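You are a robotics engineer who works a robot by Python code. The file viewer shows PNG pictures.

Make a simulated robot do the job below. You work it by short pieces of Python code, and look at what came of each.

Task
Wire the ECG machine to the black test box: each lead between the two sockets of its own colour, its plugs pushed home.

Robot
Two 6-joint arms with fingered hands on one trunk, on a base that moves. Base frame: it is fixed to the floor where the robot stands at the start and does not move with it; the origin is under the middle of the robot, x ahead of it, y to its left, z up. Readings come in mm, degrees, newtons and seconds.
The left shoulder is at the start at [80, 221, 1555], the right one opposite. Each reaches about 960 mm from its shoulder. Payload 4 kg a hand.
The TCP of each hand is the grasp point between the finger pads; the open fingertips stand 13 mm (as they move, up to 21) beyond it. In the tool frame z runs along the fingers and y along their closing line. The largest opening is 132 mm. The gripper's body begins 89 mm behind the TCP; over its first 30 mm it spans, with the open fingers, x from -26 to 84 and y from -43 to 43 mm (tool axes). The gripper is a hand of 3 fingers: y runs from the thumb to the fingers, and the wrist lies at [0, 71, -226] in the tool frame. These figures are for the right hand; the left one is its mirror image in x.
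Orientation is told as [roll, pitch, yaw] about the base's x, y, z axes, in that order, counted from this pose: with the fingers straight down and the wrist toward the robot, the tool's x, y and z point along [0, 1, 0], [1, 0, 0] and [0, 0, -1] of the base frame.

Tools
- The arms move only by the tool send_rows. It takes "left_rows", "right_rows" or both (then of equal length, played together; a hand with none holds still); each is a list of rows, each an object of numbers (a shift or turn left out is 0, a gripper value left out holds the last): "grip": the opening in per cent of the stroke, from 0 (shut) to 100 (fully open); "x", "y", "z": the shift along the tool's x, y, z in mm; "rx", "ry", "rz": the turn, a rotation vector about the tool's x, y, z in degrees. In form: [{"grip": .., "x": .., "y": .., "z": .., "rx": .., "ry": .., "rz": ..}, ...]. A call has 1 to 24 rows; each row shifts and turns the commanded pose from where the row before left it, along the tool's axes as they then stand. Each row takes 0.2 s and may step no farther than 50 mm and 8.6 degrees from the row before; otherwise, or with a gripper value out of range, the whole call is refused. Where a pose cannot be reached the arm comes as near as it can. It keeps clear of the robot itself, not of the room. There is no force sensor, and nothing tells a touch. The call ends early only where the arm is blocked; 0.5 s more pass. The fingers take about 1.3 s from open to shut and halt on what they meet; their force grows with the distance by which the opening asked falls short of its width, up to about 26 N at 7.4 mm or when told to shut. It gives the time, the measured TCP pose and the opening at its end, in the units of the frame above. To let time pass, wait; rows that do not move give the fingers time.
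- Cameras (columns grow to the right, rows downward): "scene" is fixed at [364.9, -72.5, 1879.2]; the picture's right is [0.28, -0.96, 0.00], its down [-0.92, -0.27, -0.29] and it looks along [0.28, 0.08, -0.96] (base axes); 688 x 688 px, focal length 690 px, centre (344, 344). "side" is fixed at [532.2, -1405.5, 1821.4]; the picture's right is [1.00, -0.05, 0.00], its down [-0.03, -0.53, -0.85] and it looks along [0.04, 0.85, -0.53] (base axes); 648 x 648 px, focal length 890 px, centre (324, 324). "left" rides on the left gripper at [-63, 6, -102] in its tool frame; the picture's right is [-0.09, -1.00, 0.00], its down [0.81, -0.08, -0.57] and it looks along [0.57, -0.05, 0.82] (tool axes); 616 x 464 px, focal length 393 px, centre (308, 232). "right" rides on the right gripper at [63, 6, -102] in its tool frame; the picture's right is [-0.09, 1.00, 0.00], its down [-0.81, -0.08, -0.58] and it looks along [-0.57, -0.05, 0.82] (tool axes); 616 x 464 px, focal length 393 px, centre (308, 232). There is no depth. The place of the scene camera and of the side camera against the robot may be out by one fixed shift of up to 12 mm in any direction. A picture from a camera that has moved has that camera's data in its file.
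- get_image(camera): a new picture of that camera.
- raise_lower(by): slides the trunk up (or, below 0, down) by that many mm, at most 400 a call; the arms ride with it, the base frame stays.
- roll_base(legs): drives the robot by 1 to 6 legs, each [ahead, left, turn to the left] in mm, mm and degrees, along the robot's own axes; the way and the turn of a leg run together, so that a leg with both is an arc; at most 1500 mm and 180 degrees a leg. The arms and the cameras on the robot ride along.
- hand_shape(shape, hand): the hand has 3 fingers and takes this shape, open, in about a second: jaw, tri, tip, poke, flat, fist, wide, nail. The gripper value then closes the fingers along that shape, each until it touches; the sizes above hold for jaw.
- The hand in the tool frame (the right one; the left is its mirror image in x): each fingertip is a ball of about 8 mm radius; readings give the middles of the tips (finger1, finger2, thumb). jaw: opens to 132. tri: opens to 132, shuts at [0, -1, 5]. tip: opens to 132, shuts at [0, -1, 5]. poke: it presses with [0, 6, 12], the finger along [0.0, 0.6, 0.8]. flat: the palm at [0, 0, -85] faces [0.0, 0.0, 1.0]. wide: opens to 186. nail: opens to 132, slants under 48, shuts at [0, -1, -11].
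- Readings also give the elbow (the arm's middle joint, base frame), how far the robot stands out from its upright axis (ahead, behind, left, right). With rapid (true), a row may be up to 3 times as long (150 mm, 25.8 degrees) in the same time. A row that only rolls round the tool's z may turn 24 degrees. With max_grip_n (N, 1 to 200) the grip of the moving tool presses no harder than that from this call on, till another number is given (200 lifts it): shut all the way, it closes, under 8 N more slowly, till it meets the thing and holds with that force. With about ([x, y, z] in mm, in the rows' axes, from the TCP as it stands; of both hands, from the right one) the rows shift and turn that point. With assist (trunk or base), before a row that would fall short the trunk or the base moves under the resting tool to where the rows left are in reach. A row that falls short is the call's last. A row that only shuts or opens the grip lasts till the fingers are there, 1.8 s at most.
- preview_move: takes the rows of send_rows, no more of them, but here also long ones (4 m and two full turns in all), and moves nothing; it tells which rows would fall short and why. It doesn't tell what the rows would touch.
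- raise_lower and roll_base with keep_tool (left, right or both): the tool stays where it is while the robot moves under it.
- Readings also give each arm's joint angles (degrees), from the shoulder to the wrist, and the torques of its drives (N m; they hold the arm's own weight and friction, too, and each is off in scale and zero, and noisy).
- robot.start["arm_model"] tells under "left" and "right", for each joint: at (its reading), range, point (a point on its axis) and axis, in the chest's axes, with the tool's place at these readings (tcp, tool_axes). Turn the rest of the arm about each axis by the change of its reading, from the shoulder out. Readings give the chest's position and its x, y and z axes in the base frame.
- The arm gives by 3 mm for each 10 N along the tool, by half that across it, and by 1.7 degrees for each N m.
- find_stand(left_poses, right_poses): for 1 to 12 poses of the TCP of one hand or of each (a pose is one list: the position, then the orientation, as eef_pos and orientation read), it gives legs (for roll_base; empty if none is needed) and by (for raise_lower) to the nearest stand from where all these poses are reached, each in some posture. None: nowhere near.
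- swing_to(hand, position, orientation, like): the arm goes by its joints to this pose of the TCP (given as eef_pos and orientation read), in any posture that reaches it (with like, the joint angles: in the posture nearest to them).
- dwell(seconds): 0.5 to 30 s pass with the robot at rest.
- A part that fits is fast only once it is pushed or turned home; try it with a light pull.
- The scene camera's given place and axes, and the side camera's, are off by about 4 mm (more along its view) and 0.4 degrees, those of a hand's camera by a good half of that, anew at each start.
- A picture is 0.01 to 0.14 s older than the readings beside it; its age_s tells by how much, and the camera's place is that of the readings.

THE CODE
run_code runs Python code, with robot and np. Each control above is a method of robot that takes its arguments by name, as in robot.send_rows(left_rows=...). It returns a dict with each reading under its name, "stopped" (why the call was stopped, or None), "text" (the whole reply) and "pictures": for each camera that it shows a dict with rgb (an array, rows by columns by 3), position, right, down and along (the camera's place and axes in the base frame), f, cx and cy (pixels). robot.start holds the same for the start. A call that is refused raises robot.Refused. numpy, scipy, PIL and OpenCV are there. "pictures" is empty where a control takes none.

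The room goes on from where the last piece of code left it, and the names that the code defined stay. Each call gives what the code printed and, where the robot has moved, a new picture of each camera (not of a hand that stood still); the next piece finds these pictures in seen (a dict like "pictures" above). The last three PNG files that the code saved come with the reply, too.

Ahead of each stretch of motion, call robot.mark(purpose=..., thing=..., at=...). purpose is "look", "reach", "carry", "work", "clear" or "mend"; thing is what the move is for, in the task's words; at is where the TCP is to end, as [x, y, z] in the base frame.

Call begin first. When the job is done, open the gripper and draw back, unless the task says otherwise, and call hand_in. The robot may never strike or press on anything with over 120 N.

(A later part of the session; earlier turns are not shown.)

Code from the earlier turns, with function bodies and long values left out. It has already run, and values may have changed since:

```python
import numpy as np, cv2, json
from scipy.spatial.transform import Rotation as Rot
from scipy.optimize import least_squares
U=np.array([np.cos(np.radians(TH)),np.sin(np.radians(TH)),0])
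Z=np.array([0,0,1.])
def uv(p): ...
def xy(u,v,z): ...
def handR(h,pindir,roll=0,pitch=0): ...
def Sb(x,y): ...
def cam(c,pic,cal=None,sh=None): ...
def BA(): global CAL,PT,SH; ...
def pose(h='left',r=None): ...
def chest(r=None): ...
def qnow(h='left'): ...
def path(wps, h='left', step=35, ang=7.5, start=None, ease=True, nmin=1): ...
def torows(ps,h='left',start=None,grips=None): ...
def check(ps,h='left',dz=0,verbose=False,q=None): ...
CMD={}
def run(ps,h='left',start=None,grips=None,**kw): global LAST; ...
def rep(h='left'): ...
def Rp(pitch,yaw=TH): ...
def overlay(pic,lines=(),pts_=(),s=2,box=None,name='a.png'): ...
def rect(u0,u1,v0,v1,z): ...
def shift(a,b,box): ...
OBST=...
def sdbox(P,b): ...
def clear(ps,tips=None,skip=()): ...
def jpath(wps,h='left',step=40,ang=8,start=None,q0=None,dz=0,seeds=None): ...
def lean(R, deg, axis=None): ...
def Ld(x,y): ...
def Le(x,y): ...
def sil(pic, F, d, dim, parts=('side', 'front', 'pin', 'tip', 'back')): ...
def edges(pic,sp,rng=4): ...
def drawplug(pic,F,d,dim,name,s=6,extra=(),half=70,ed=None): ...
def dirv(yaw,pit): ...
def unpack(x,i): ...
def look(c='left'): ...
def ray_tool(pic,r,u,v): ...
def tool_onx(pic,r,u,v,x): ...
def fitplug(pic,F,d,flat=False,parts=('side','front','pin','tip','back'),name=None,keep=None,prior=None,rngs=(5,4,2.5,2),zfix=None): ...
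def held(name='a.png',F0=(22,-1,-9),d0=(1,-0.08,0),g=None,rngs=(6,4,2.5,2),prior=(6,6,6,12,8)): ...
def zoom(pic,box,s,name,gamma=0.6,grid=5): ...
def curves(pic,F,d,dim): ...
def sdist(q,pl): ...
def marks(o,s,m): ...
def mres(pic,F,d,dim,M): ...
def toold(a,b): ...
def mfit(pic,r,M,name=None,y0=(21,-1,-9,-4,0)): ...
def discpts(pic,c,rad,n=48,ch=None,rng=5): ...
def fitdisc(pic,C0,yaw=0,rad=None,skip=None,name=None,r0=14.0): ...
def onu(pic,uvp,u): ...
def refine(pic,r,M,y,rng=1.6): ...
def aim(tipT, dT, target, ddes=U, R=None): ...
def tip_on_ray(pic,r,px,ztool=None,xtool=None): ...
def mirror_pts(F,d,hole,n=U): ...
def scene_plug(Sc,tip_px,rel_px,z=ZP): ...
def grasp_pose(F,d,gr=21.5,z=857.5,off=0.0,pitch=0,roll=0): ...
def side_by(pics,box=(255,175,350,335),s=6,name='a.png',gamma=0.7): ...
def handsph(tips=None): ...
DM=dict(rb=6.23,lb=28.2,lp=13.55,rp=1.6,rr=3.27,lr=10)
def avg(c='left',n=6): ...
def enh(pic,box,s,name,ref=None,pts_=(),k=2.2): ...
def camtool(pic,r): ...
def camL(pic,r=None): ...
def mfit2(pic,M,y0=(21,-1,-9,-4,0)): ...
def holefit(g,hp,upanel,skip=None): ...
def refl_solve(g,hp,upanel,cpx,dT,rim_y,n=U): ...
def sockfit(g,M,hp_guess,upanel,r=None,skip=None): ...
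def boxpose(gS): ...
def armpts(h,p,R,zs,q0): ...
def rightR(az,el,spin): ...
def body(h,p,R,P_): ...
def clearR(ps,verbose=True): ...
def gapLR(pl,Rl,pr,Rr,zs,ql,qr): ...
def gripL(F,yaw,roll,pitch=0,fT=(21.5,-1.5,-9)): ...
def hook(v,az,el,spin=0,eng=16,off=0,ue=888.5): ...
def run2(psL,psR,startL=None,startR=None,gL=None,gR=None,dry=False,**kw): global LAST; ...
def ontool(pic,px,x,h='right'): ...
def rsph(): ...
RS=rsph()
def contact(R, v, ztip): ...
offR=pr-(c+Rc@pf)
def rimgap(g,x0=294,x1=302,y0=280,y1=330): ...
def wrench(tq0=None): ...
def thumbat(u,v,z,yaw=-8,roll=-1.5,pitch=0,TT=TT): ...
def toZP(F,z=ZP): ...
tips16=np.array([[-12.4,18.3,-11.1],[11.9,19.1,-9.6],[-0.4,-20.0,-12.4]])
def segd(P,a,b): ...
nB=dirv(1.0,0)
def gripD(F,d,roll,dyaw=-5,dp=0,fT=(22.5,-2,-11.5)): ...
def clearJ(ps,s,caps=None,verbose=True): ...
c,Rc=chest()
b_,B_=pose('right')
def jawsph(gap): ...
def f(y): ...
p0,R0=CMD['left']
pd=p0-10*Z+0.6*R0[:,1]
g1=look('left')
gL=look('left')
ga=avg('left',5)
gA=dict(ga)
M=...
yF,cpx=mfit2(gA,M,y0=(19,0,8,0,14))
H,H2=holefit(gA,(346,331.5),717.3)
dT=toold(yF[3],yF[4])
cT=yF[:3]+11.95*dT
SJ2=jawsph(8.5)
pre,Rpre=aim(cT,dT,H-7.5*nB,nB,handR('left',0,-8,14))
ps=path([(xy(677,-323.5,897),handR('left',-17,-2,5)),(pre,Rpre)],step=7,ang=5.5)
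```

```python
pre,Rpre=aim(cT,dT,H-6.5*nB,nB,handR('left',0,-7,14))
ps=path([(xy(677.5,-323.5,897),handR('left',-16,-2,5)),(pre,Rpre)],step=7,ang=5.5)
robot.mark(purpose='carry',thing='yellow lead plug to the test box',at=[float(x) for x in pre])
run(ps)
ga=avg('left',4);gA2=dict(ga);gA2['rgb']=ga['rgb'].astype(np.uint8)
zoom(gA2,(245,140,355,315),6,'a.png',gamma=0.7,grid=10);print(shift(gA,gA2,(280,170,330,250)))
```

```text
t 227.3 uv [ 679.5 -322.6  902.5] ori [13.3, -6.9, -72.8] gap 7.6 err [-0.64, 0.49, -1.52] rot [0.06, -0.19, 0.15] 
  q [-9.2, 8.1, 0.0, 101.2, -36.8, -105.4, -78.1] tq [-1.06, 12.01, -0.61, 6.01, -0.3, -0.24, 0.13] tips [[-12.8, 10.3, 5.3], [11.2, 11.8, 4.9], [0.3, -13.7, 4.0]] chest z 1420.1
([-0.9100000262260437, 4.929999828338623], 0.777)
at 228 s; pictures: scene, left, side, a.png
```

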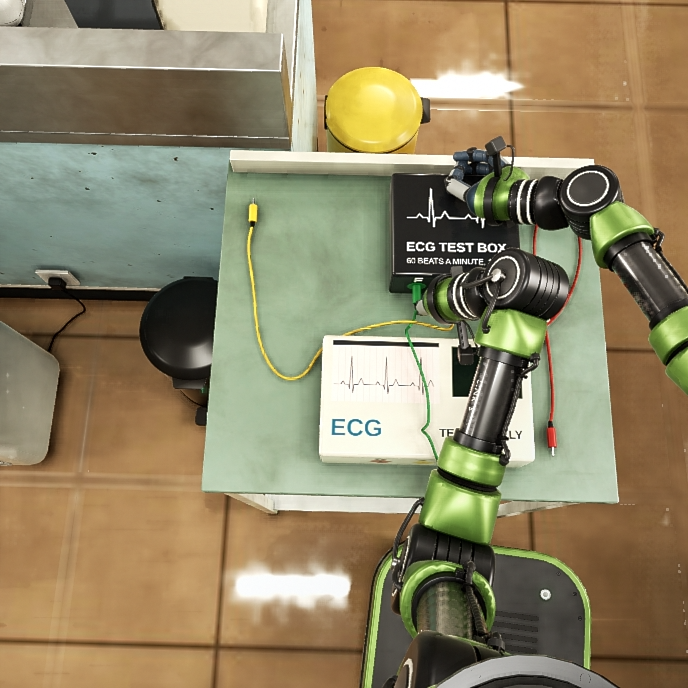

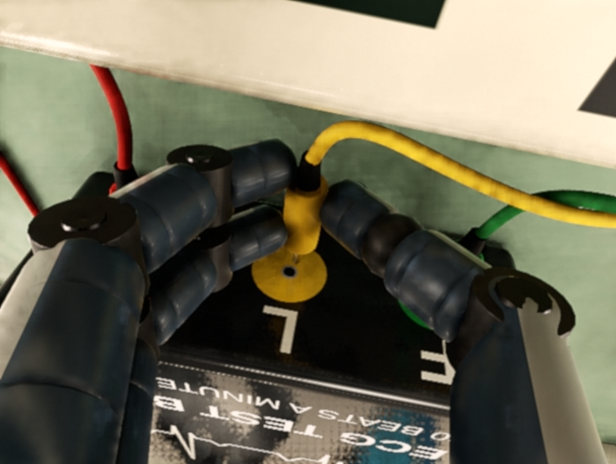

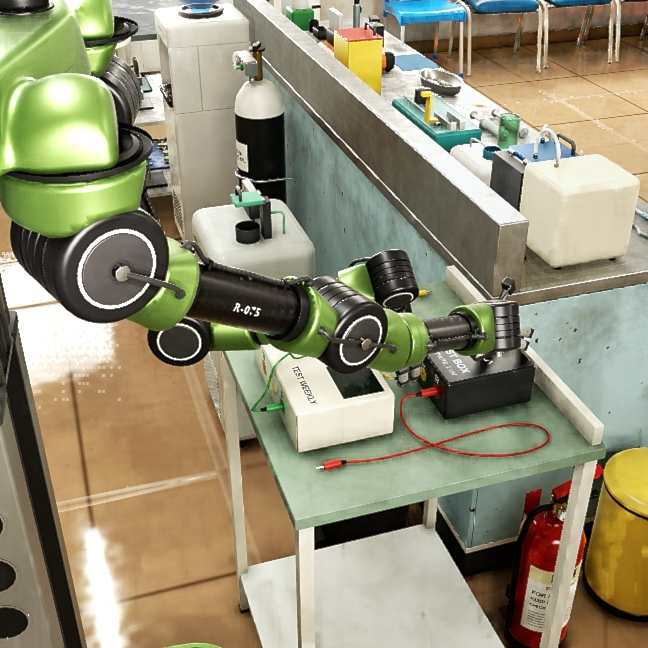

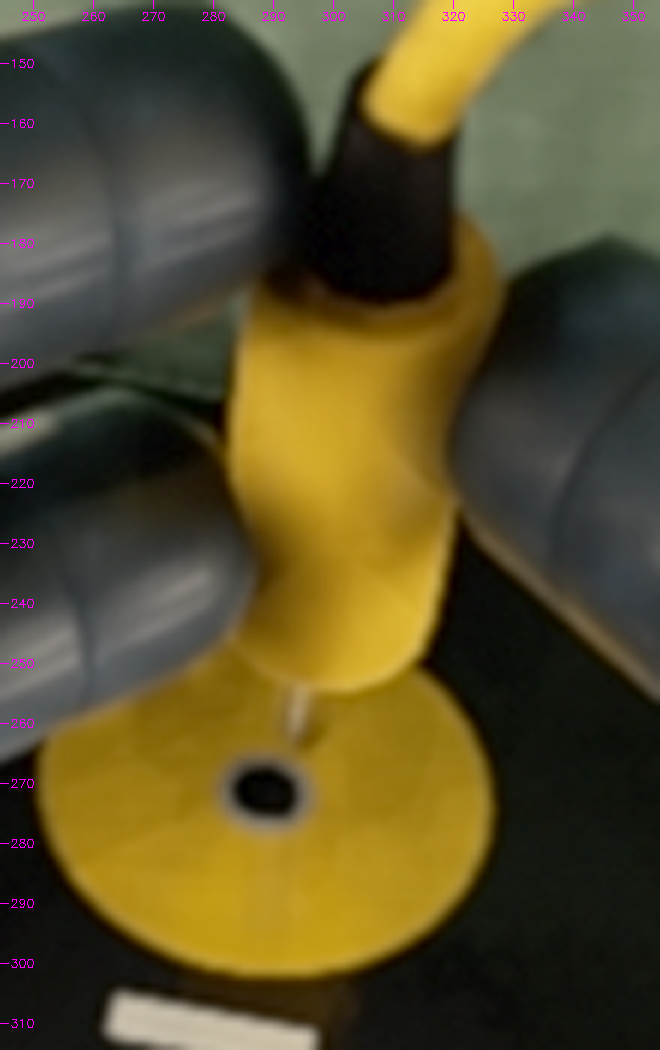

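```python
M=marks((245,140),6,{'L':[(243,320),(230,400)],'R':[(503,280),(457,510),(445,580),(430,640)],'front':[(232,640),(285,680),(340,692),(395,680)],'back':[(475,218),(497,255)],'rel':[(380,303)],'tip':[(300,755)],'pL':[(277,710)],'pR':[(328,715)]})
yF,cpx=mfit2(gA2,M,y0=(18,0,8,1,16))
H,H2=holefit(gA2,(288.7,271.4),717.3,skip=lambda q:q[1]<258)
ga=avg('left',10);enh(ga,(258,238,324,306),14,'a.png',ref=(268,278,312,298),k=1.6)
enh(ga,(275,245,315,285),20,'b.png',ref=(284,252,306,266),k=2.2)
```

```text
front(tool) yaw pitchdown [19.3 -0.8 10.7  1.4 15.1] rms 0.50 | pin centre uv [ 712.7 -321.4  896.2] px [295.3 260.8] dir yaw 1.1 up -1.7
disc [714.6, -322.96, 899.27, 0.46, 13.91] rms 0.90 centre px [289.2 269.6]
hole on given plane [ 717.3 -323.   898.2] by disc size [ 715.1 -323.   899.8]
at 233 s; pictures: a.png, b.png
```

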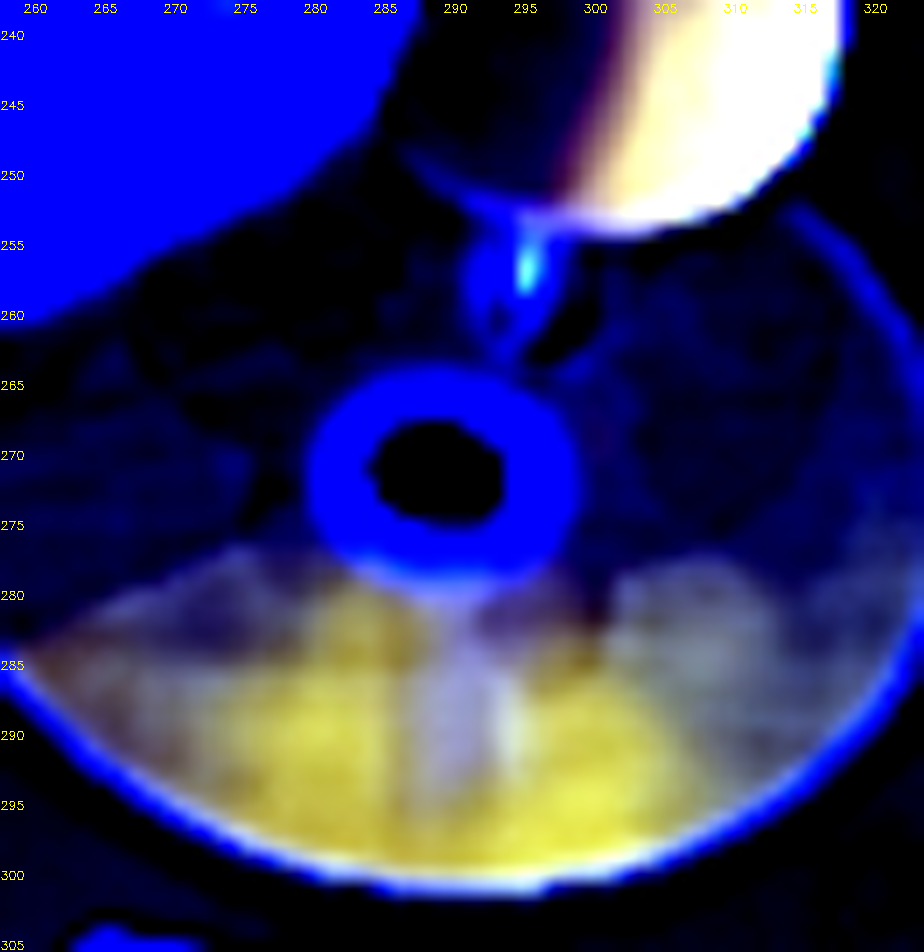

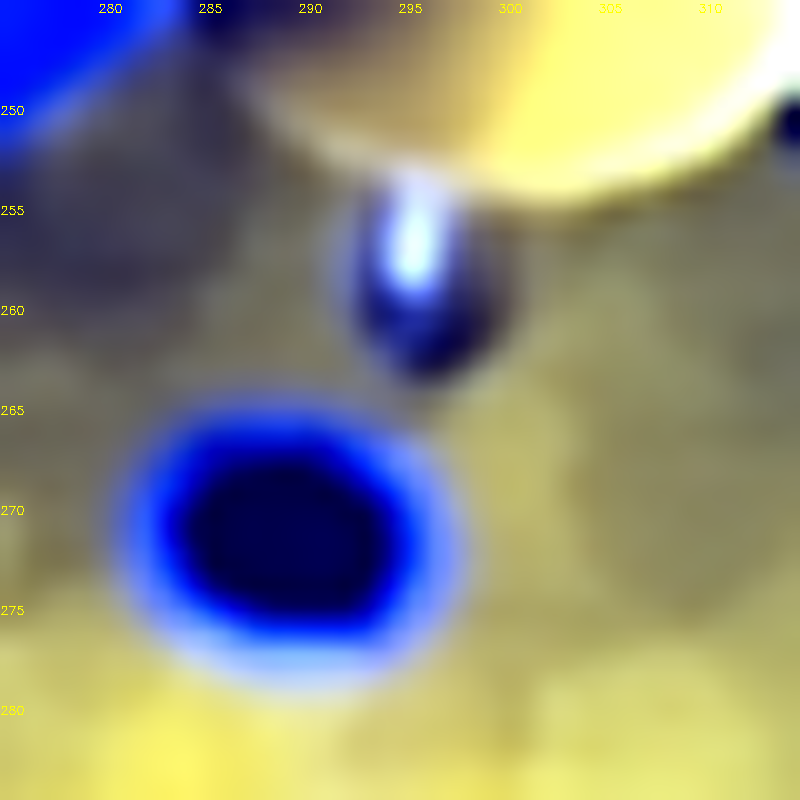

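```python
dT=toold(1.4,17)
e=refl_solve(ga,(288.7,271.4),717.3,(295.8,259.5),dT,285.3)
p0,R0=CMD['left'];p,R=pose()
dv=float(np.clip(e[1],-2.8,-1.5));dz=float(np.clip(0.5*(e[2]+1.8),0.5,2.5))
pin=p0+R0@(np.array([19.3,-0.8,10.7])+11.95*dT)
Rn=R0@Rot.from_euler('y',2.5,degrees=True).as_matrix()
pn=pin+xy(2.2,dv,dz)-Rn@(np.array([19.3,-0.8,10.7])+11.95*dT)
robot.mark(purpose='work',thing='yellow lead plug into the test box',at=[float(x) for x in pn+15*U])
run([(pn,Rn)],start=CMD['left'])
ga=avg('left',3);enh(ga,(258,230,324,298),14,'a.png',ref=(268,272,312,292),k=1.6);enh(ga,(275,240,315,280),20,'b.png',ref=(284,250,306,266),k=2.2)
```

```text
centre gap 6.1 hole minus pin centre [6.1, -1.77, 1.52]
t 233.7 uv [ 681.7 -323.2  904.9] ori [15.9, -7.0, -72.6] gap 7.6 err [-0.36, 1.87, 0.66] rot [0.02, -0.07, -0.06] 
  q [-9.8, 7.0, 0.0, 102.2, -37.3, -103.9, -75.9] tq [-1.65, 11.81, -0.7, 6.16, -0.4, -0.03, 0.09] tips [[-12.8, 10.3, 5.3], [11.7, 11.3, 6.4], [0.3, -13.7, 4.0]] chest z 1420.1
at 235 s; pictures: scene, side, a.png, b.png
```

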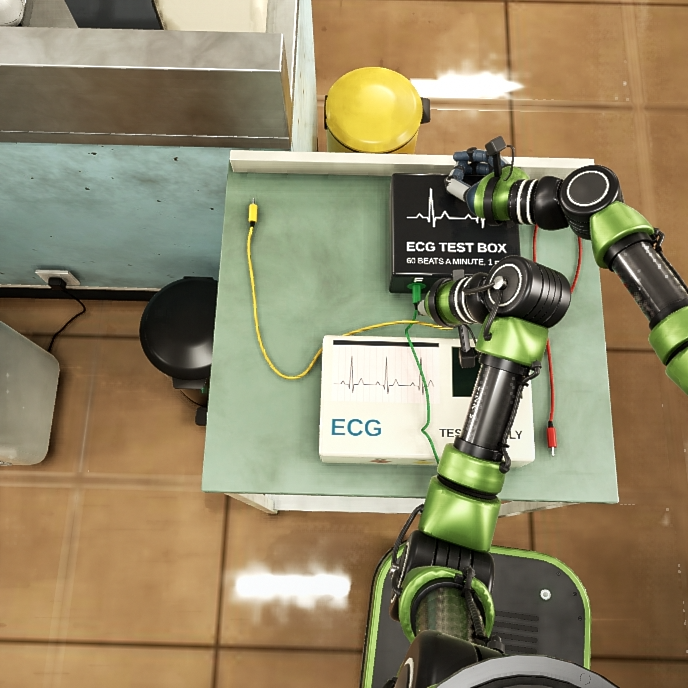

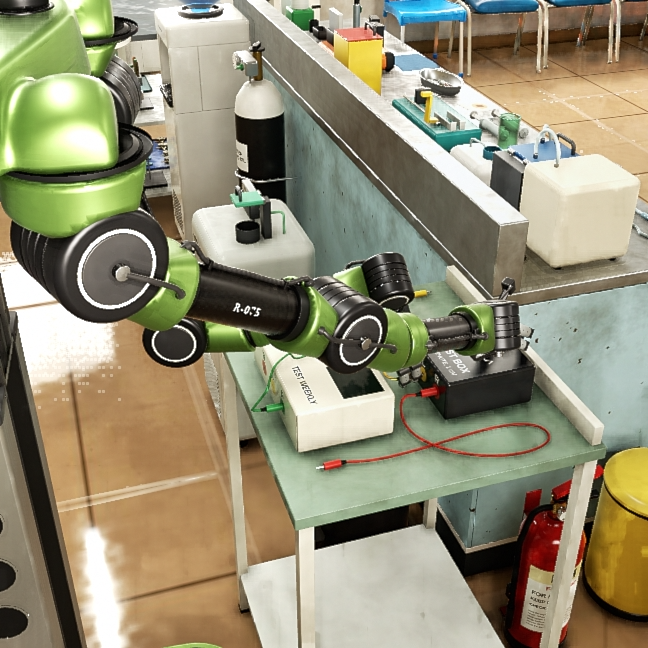

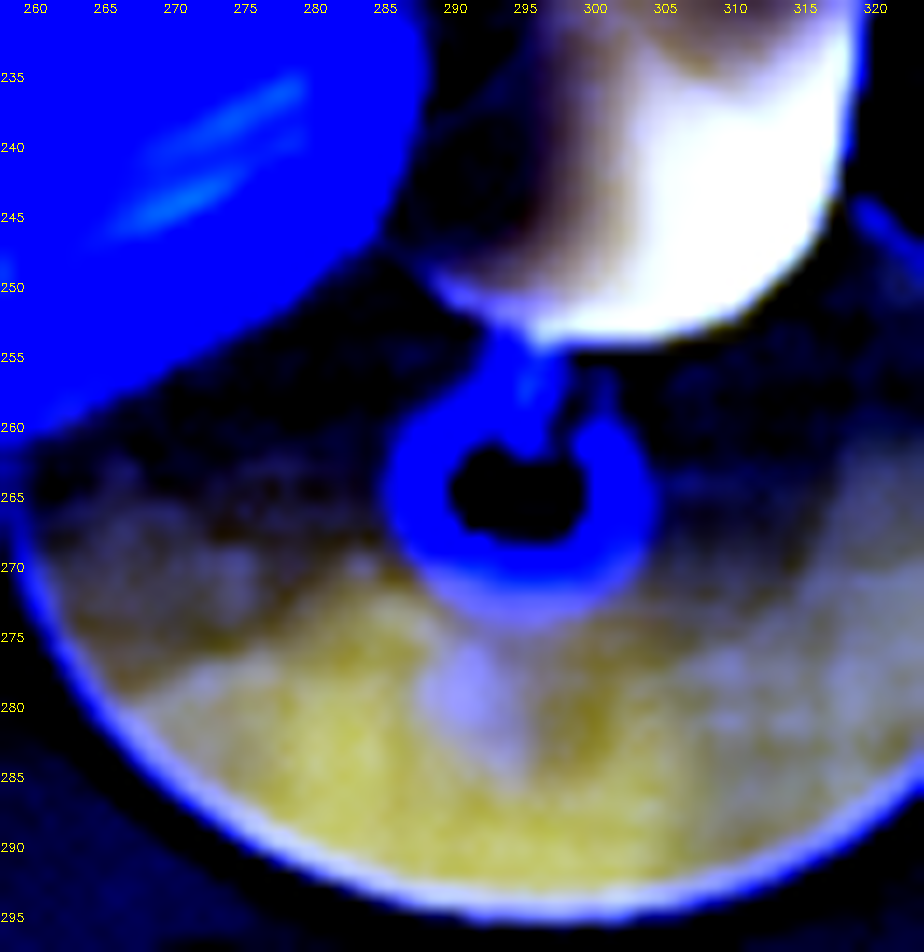

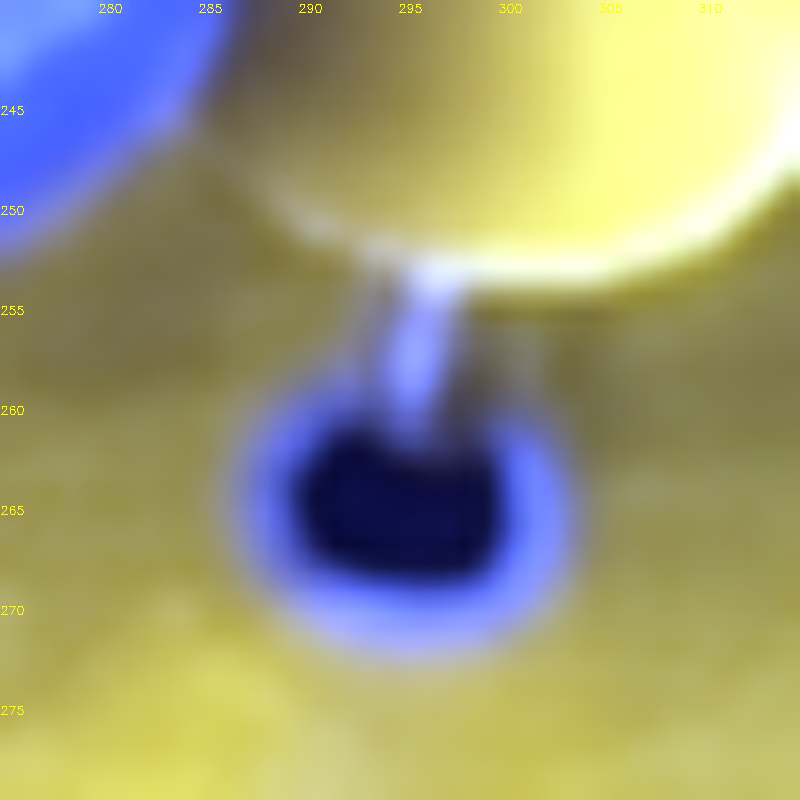

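```python
p0,R0=CMD['left']
run([(p0+k*nB,R0) for k in (3,6.5,10,12)],start=CMD['left'])
gL=look('left');zoom(gL,(245,140,355,315),6,'a.png',gamma=0.7,grid=10)
```

```text
t 238.2 uv [ 695.6 -323.7  904. ] ori [15.9, -7.1, -72.6] gap 2.9 err [1.46, 1.16, -0.24] rot [-0.08, -0.07, -0.09] 
  q [-9.4, 8.9, 0.0, 99.8, -37.1, -103.1, -75.8] tq [-1.36, 12.85, -0.83, 6.2, -0.4, -0.1, 0.11] tips [[-11.3, 4.7, 4.6], [11.6, 9.0, 4.7], [-0.1, -11.1, 3.6]] chest z 1420.1
at 239 s; pictures: scene, left, side, a.png
```

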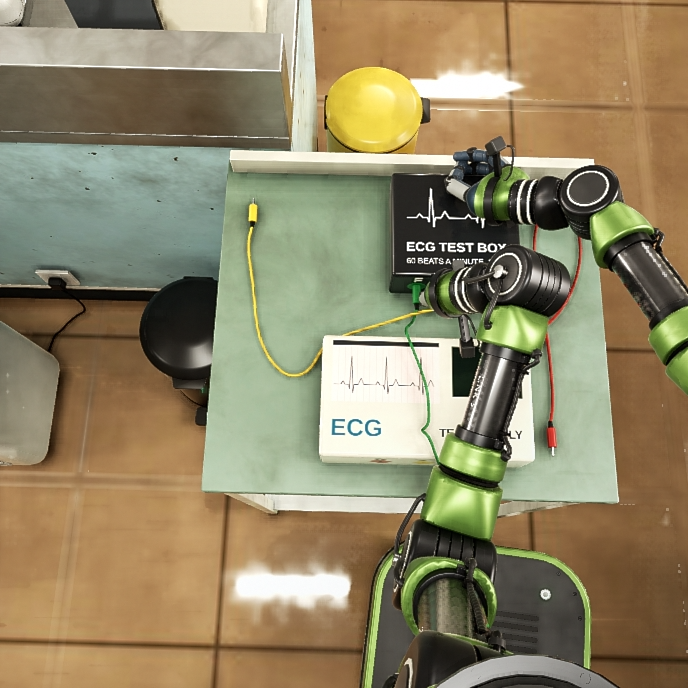

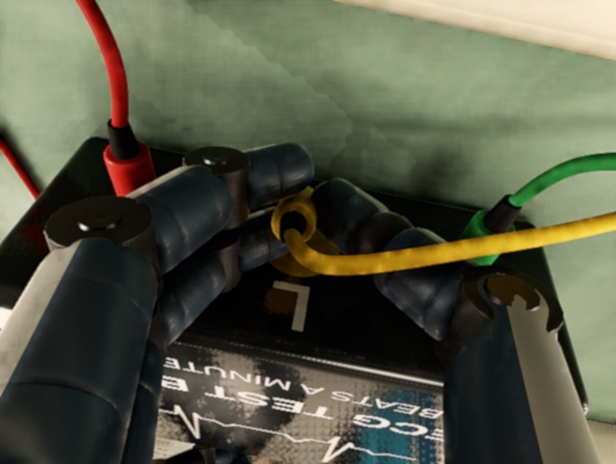

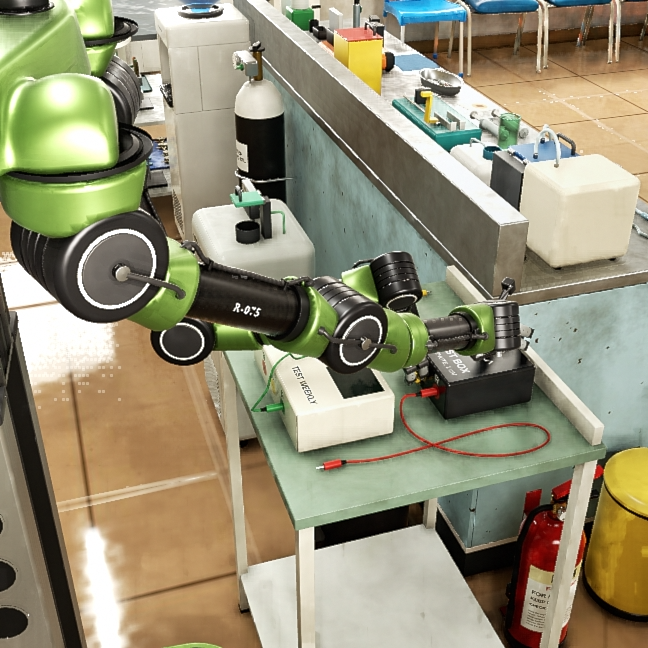

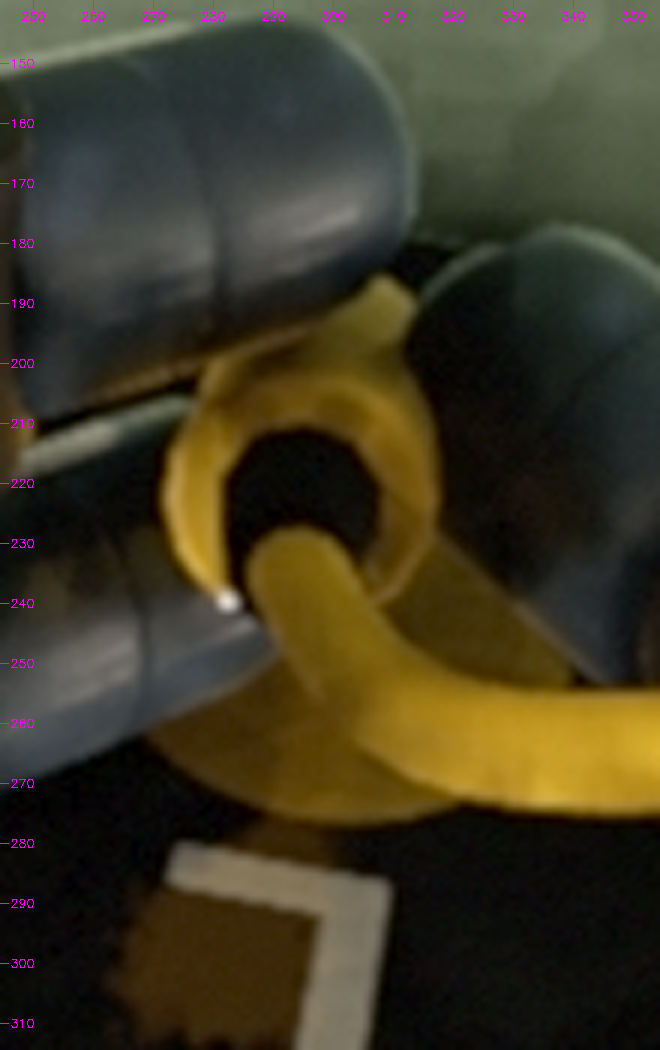

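```python
g=look('left');print(shift(gL,g,(268,198,322,246)))
OBST['table']=(409,942,-562,38,835,861.4);OBST['box']=(716.5,888.5,-415,-226.5,860,941)
p0,R0=CMD['left'];tipT=np.array([10,-1,24.])
lay=(xy(778,-288,962),handR('left',-33,-6,22))
wps=[(p0-7*U+4*Z,R0),(xy(686,-322,945),handR('left',-4,-10,18)),(xy(700,-314,980),handR('left',-14,-10,20)),(xy(750,-296,980),handR('left',-28,-7,22)),lay]
ps=path(wps,start=CMD['left'],step=20,ang=6);check(ps);clearJ(ps,jawsph(4))
RSw=b_+RS[:,:3]@B_.T
for a,A in ps:
    Pw=a+jawsph(4)[:,:3]@A.T;dh=(np.linalg.norm(Pw[:,None]-RSw[None],axis=2)-jawsph(4)[:,3][:,None]-RS[:,3][None]).min()
    print(uv(a),'tip',uv(a+A@tipT),'hand-hand %.0f'%dh)
print(robot.preview_move(left_rows=torows(ps,start=CMD['left']))['text'][:60])
```

```text
([-2.6700000762939453, 0.3400000035762787], 0.896)
check: rows 10 margin 11.2 max joint step 5.7 err 0.0 end q [   2.8   15.9   98.6  -20.7  -80.7 -113.7]
{'ecg': 26.8, 'box': 4.2, 'table': 32.7, 'gplug': 22.5, 'gcord': 24.6, 'rplug': 24.8, 'rcord': 26.7}
[ 687.  -324.8  909.7] tip [ 703.3 -325.7  889.5] hand-hand 64
[ 686.1 -323.6  929.3] tip [ 702.7 -326.   909.4] hand-hand 69
[ 686.2 -321.5  948.8] tip [ 702.9 -325.4  929.2] hand-hand 67
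[ 690.7 -318.6  967.6] tip [ 707.4 -323.7  948.3] hand-hand 61
[ 700.9 -313.6  980. ] tip [ 717.4 -320.2  961. ] hand-hand 53
[ 718.1 -306.7  980. ] tip [ 734.3 -314.6  961.2] hand-hand 44
[ 736.6 -300.3  980. ] tip [ 752.5 -309.2  961.4] hand-hand 35
[ 755.2 -294.4  979.1] tip [ 770.7 -304.3  960.7] hand-hand 29
[ 771.  -289.8  968.6] tip [ 786.  -300.3  950.1] hand-hand 27
[ 778. -288.  962.] tip [ 792.8 -298.7  943.5] hand-hand 27
every row is in reach
left fingertips at the last pose, as n
at 241 s; pictures: scene, side
```

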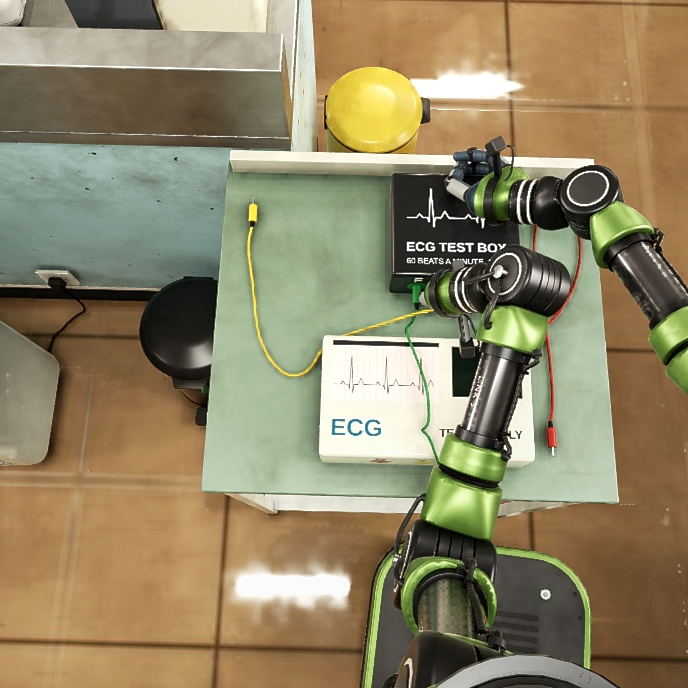

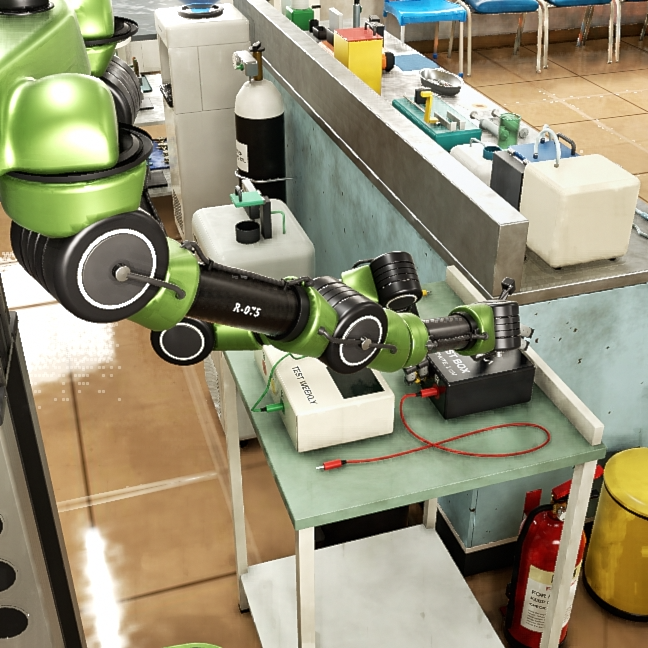

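```python
def hh(a,A,s):
    Pw=a+s[:,:3]@A.T;return (np.linalg.norm(Pw[:,None]-RSw[None],axis=2)-s[:,3][:,None]-RS[:,3][None]).min()
sN=handsph(tips16)
for u_,v_ in ((770,-282),(762,-268),(755,-262)):
    print(u_,v_,[round(hh(xy(u_,v_,935),handR('left',yw,-4,0),sN)) for yw in (-20,-35,-50)])
lay=(xy(769,-274,963),handR('left',-33,-6,22))
wps=[(p0-7*U+4*Z,R0),(xy(686,-322,945),handR('left',-4,-10,18)),(xy(700,-312,980),handR('left',-14,-10,20)),(xy(745,-286,980),handR('left',-28,-7,22)),lay]
ps=path(wps,start=CMD['left'],step=19,ang=6);m,e,_=check(ps)
robot.mark(purpose='mend',thing='yellow lead plug that tipped in the grip',at=[float(x) for x in lay[0]])
run(ps,start=CMD['left'])
```

```text
770 -282 [12, 19, 14]
762 -268 [27, 35, 27]
755 -262 [35, 43, 33]
check: rows 11 margin 11.1 max joint step 5.3 err 0.0 end q [   4.5   14.6  100.7  -19.7  -80.9 -115.4]
t 244.4 uv [ 770.7 -271.7  963.4] ori [22.2, -5.9, -108.5] gap 3.7 err [1.69, 2.26, 0.4] rot [0.06, 0.19, 0.13] 
  q [4.7, 14.1, 0.0, 101.5, -19.4, -80.9, -115.6] tq [-0.46, 14.03, -0.57, 5.96, -0.05, 0.33, 0.03] tips [[-12.0, 5.9, 4.4], [11.6, 9.0, 4.7], [-0.1, -10.5, 3.6]] chest z 1420.2
at 245 s; pictures: scene, left, side
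```

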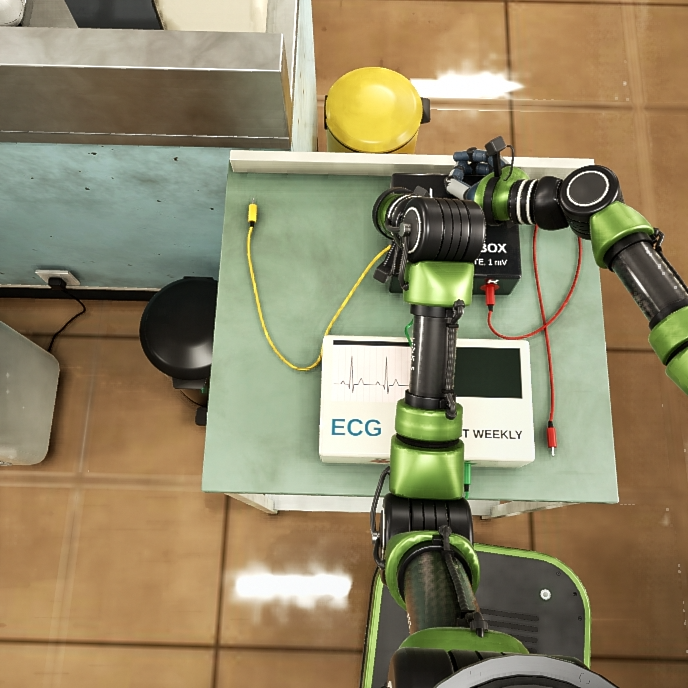

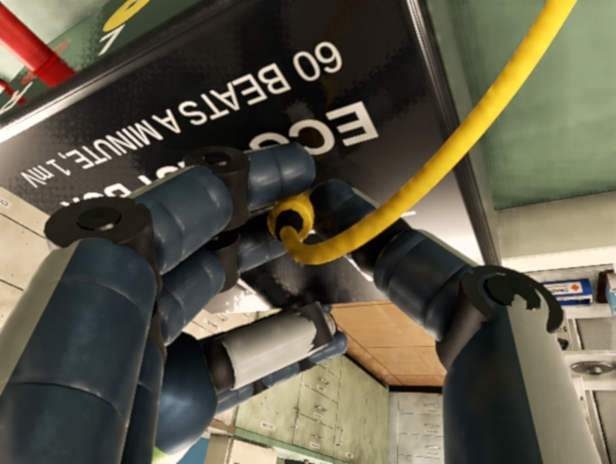

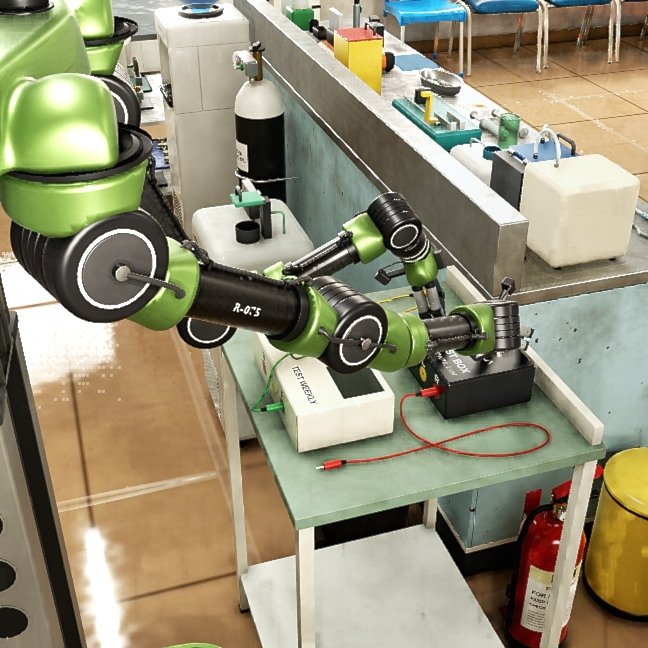

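```python
p0,R0=CMD['left'];pd=p0-4*Z
robot.mark(purpose='mend',thing='yellow lead plug, laid flat on the test box',at=[float(x) for x in pd])
run([(pd,R0),(pd,R0),(pd,R0),(pd,R0)],start=CMD['left'],grips=[None,10,18,18])
gL=look('left');zoom(gL,(150,60,480,330),3.5,'a.png',gamma=0.7,grid=20)
```

```text
t 247.0 uv [ 769.8 -274.3  958.5] ori [22.2, -5.9, -108.5] gap 23.7 err [0.81, -0.3, -0.5] rot [0.06, 0.19, 0.13] 
  q [4.6, 13.8, 0.0, 101.1, -19.5, -80.1, -115.2] tq [-1.14, 14.67, -0.42, 6.07, -0.04, 0.25, 0.1] tips [[-12.3, 19.9, 4.8], [12.3, 19.8, 5.5], [-0.1, -21.2, 3.6]] chest z 1420.1
at 247 s; pictures: scene, left, side, a.png
```

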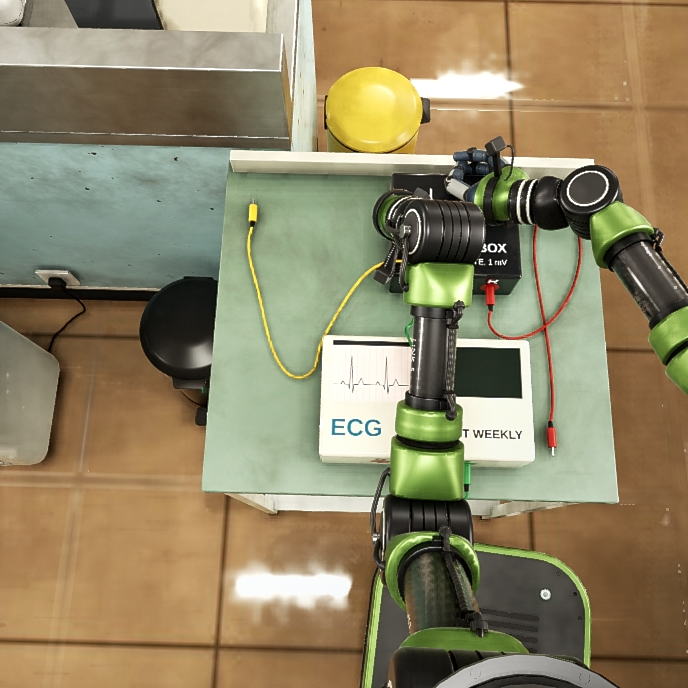

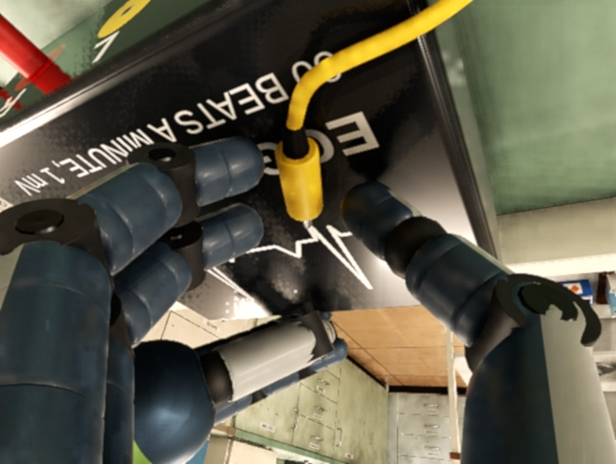

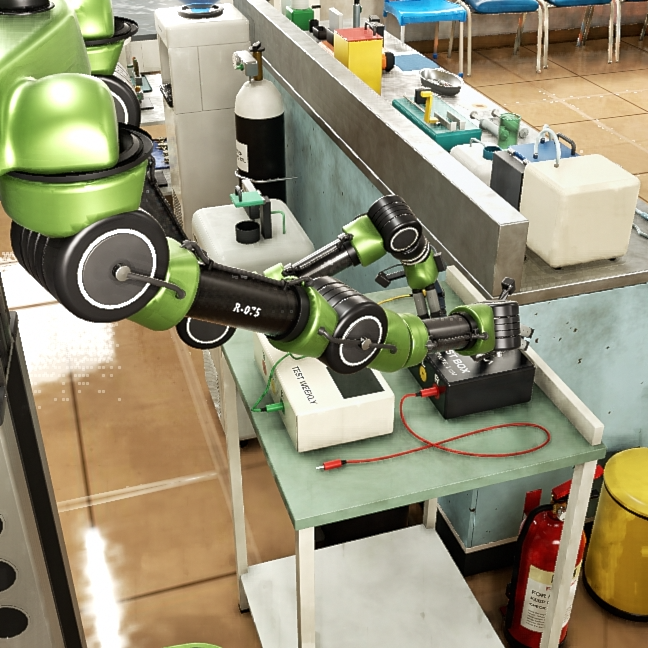

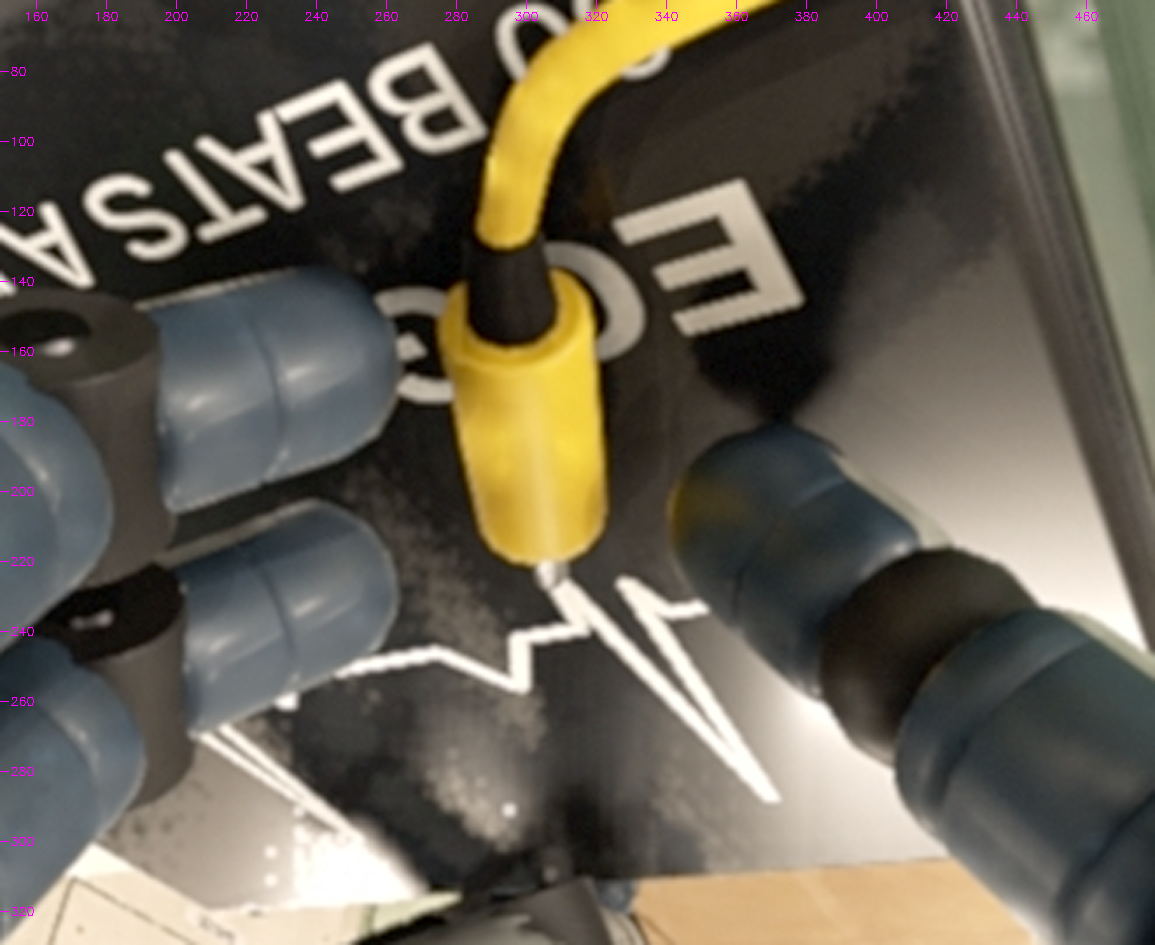

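```python
Lc=camL(gL)
M=marks((150,60),3.5,{'L':[(447,370),(460,440),(476,510)],'R':[(597,350),(602,430),(606,500)],'front':[(500,555),(545,565),(590,548)],'back':[(452,292),(580,283)],'rel':[(513,347)],'tip':[(553,588)]})
def f(y):
    F,d=xy(*y[:3]),dirv(y[3],y[4]);return np.r_[np.array(mres(Lc,F,d,DM,M))/0.5,(y[2]-947.2)/0.8]
o=least_squares(f,[780,-277,947,-25,0],loss='soft_l1');print(o.x,np.sqrt(np.mean(o.fun**2)));Fq,dq=xy(*o.x[:3]),dirv(o.x[3],0)
Lb=Lc;Mb=M
pg,Rg=gripD(Fq,dq,-4,dyaw=-4,fT=(20.5,-1.7,-11));print(uv(pg),'hand-hand',hh(pg,Rg,sN))
up=(pg+40*Z,Rg);print('open',hh(*up,jawsph(132)));clearJ([up],jawsph(132))
ps=path([up],step=8,ang=6);check(ps)
assert hh(pg,Rg,sN)>10 and hh(*up,jawsph(132))>5
robot.mark(purpose='mend',thing='yellow lead plug on the test box',at=[float(x) for x in pg])
run(ps,max_grip_n=200)
LAST=robot.hand_shape(shape='nail',hand='left')
ps=[up,up,(pg+33*Z,Rg),(pg+25*Z,Rg),(pg+19*Z,Rg)]
run(ps,start=up,grips=[16]*5)
gL=look('left');zoom(gL,(150,90,480,360),3.5,'a.png',gamma=0.7,grid=20)
```

```text
[ 780.6 -280.6  947.3  -24.8   -3.8] 0.5834454637842769
[ 761.5 -272.9  936.4] hand-hand 27.31740286398275
open 15.901886644790551
{'ecg': 88.2, 'box': 23.6, 'table': 97.0, 'gplug': 85.2, 'gcord': 92.1, 'rplug': 71.4, 'rcord': 82.1}
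check: rows 5 margin 17.2 max joint step 5.0 err 0.0 end q [  -1.1   25.6   89.1  -33.4  -97.8 -121.4]
t 249.4 uv [ 762.8 -272.4  977.4] ori [0.2, -4.0, -104.3] gap 23.7 err [1.28, 0.57, 1.01] rot [-0.01, -0.09, 0.11] 
  q [-1.1, 25.1, 0.0, 90.2, -33.4, -98.2, -121.8] tq [-1.44, 18.22, -0.68, 5.66, -0.35, -0.09, -0.01] tips [[-12.3, 19.9, 4.8], [12.3, 19.8, 5.5], [-0.1, -21.2, 3.6]] chest z 1420.1
t 254.0 uv [ 762.5 -271.1  955.6] ori [0.1, -4.1, -104.3] gap 21.2 err [1.0, 1.88, 0.21] rot [-0.11, -0.19, 0.11] 
  q [-0.9, 24.2, 0.0, 87.8, -33.2, -95.4, -120.1] tq [-1.12, 17.37, -0.54, 5.38, -0.31, 0.05, 0.04] tips [[-12.0, 18.0, -11.7], [12.1, 18.2, -11.0], [-0.5, -19.3, -11.7]] chest z 1420.1
at 254 s; pictures: scene, left, side, a.png
```

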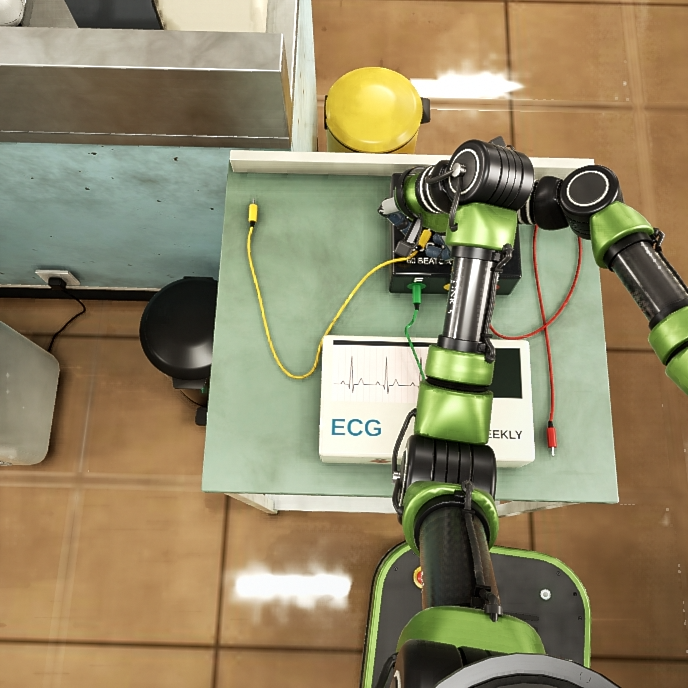

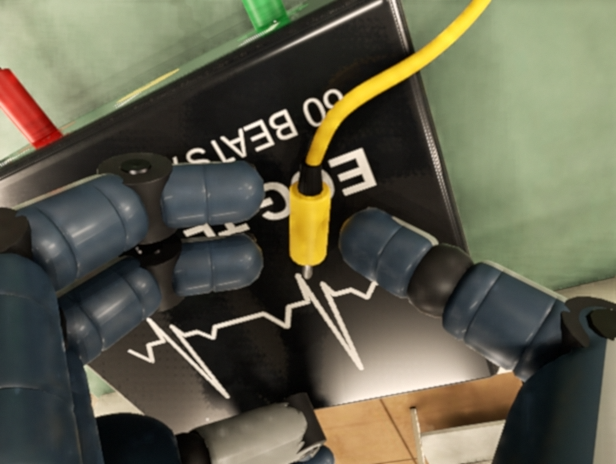

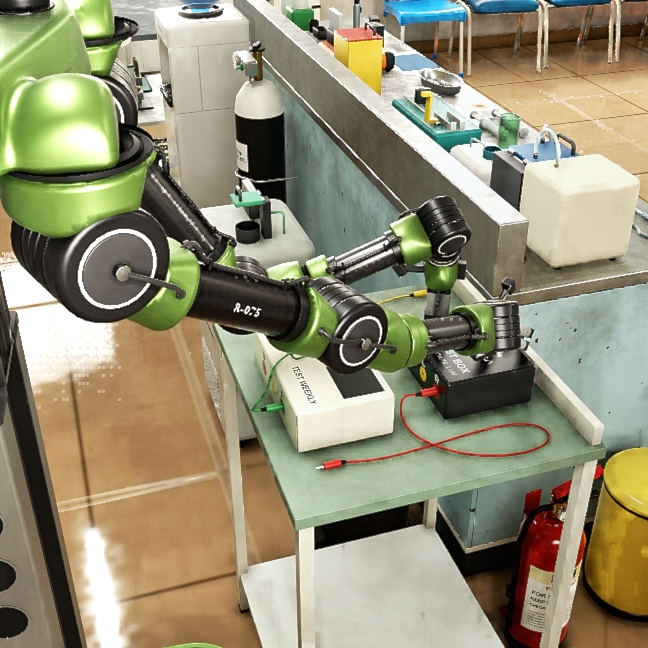

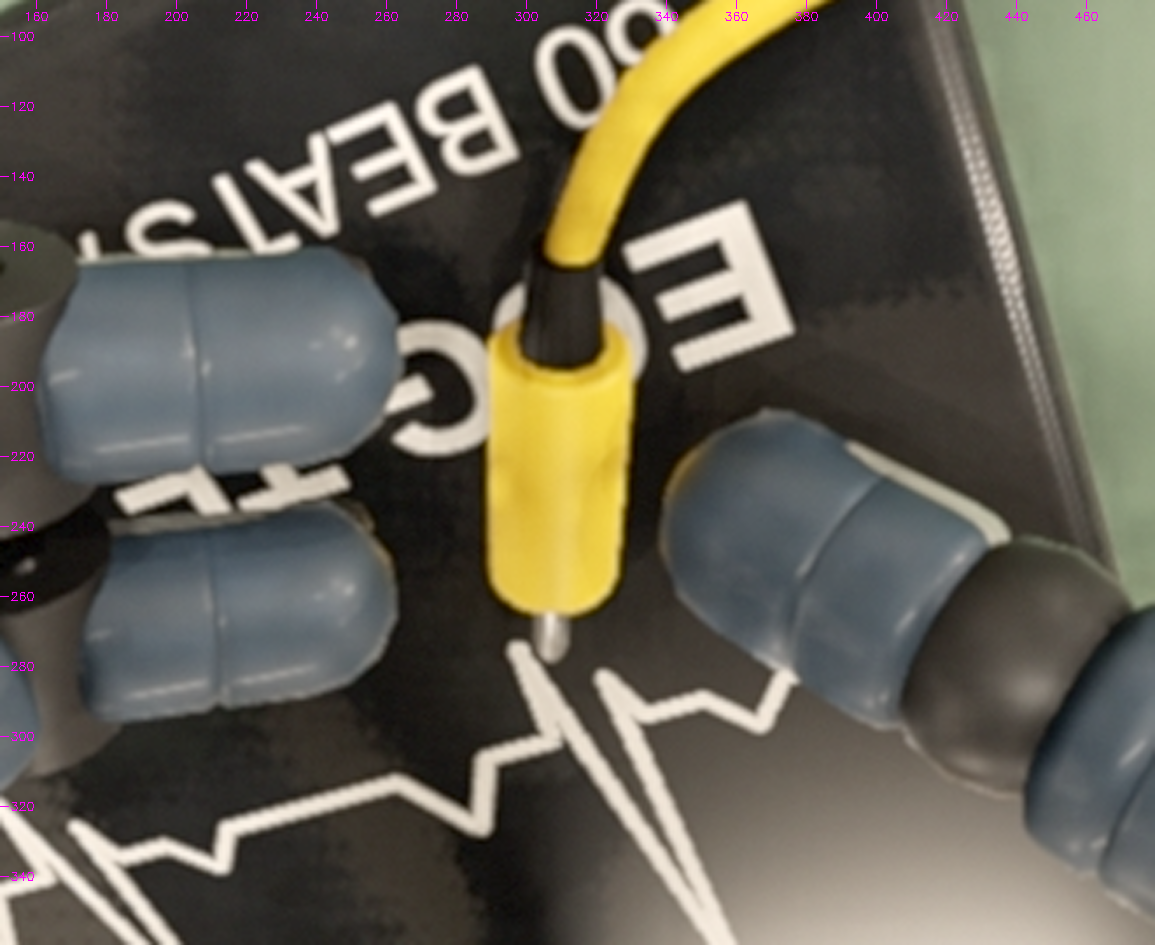

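```python
Lc=camL(gL);p,R=pose()
M=marks((150,90),3.5,{'L':[(486,380),(486,480),(488,570)],'R':[(635,390),(628,480),(621,570)],'front':[(510,605),(553,615),(598,607)],'back':[(505,325),(622,328)],'rel':[(562,371)],'tip':[(551,663)],'pL':[(532,635)],'pR':[(571,635)]})
yF,cpx=mfit2(gL,M,y0=(20,-2,8,-3,6))
def f(y):
    F,d=xy(*y[:3]),dirv(y[3],y[4]);dim=dict(DM);dim['rb']+=y[8]
    return np.r_[np.array(mres(Lc,F,d,dim,M))/0.5,np.array(mres(Lb,F+xy(*y[5:8]),d,dim,Mb))/0.5,y[5:8]/1.0,y[8]/0.1,(y[2]-947.2)/1.0]
o=least_squares(f,[780,-280,947,-25,-5,0,0,0,0],loss='soft_l1');print(np.round(o.x,2).tolist(),np.sqrt(np.mean(o.fun**2)))
Fq,dq=xy(*o.x[:3]),dirv(o.x[3],o.x[4]);print('front in tool',R.T@(Fq-p),np.round(R.T@dq,3).tolist())
zoom(gL,(225,150,295,215),12,'a.png',gamma=0.6,grid=5);zoom(gL,(225,225,295,300),12,'b.png',gamma=0.5,grid=5)
```

```text
front(tool) yaw pitchdown [20.8 -4.2  6.3 -4.1 10.3] rms 0.62 | pin centre uv [ 793.1 -282.9  946.9] px [307.  274.5] dir yaw -25.6 up -10.5
[785.22, -279.11, 946.14, -24.91, -4.63, -4.55, -1.57, 0.97, 0.09] 2.0808438437600145
front in tool [23.8 -4.6  9.2] [0.994, -0.075, 0.077]
at 254 s; pictures: a.png, b.png
```

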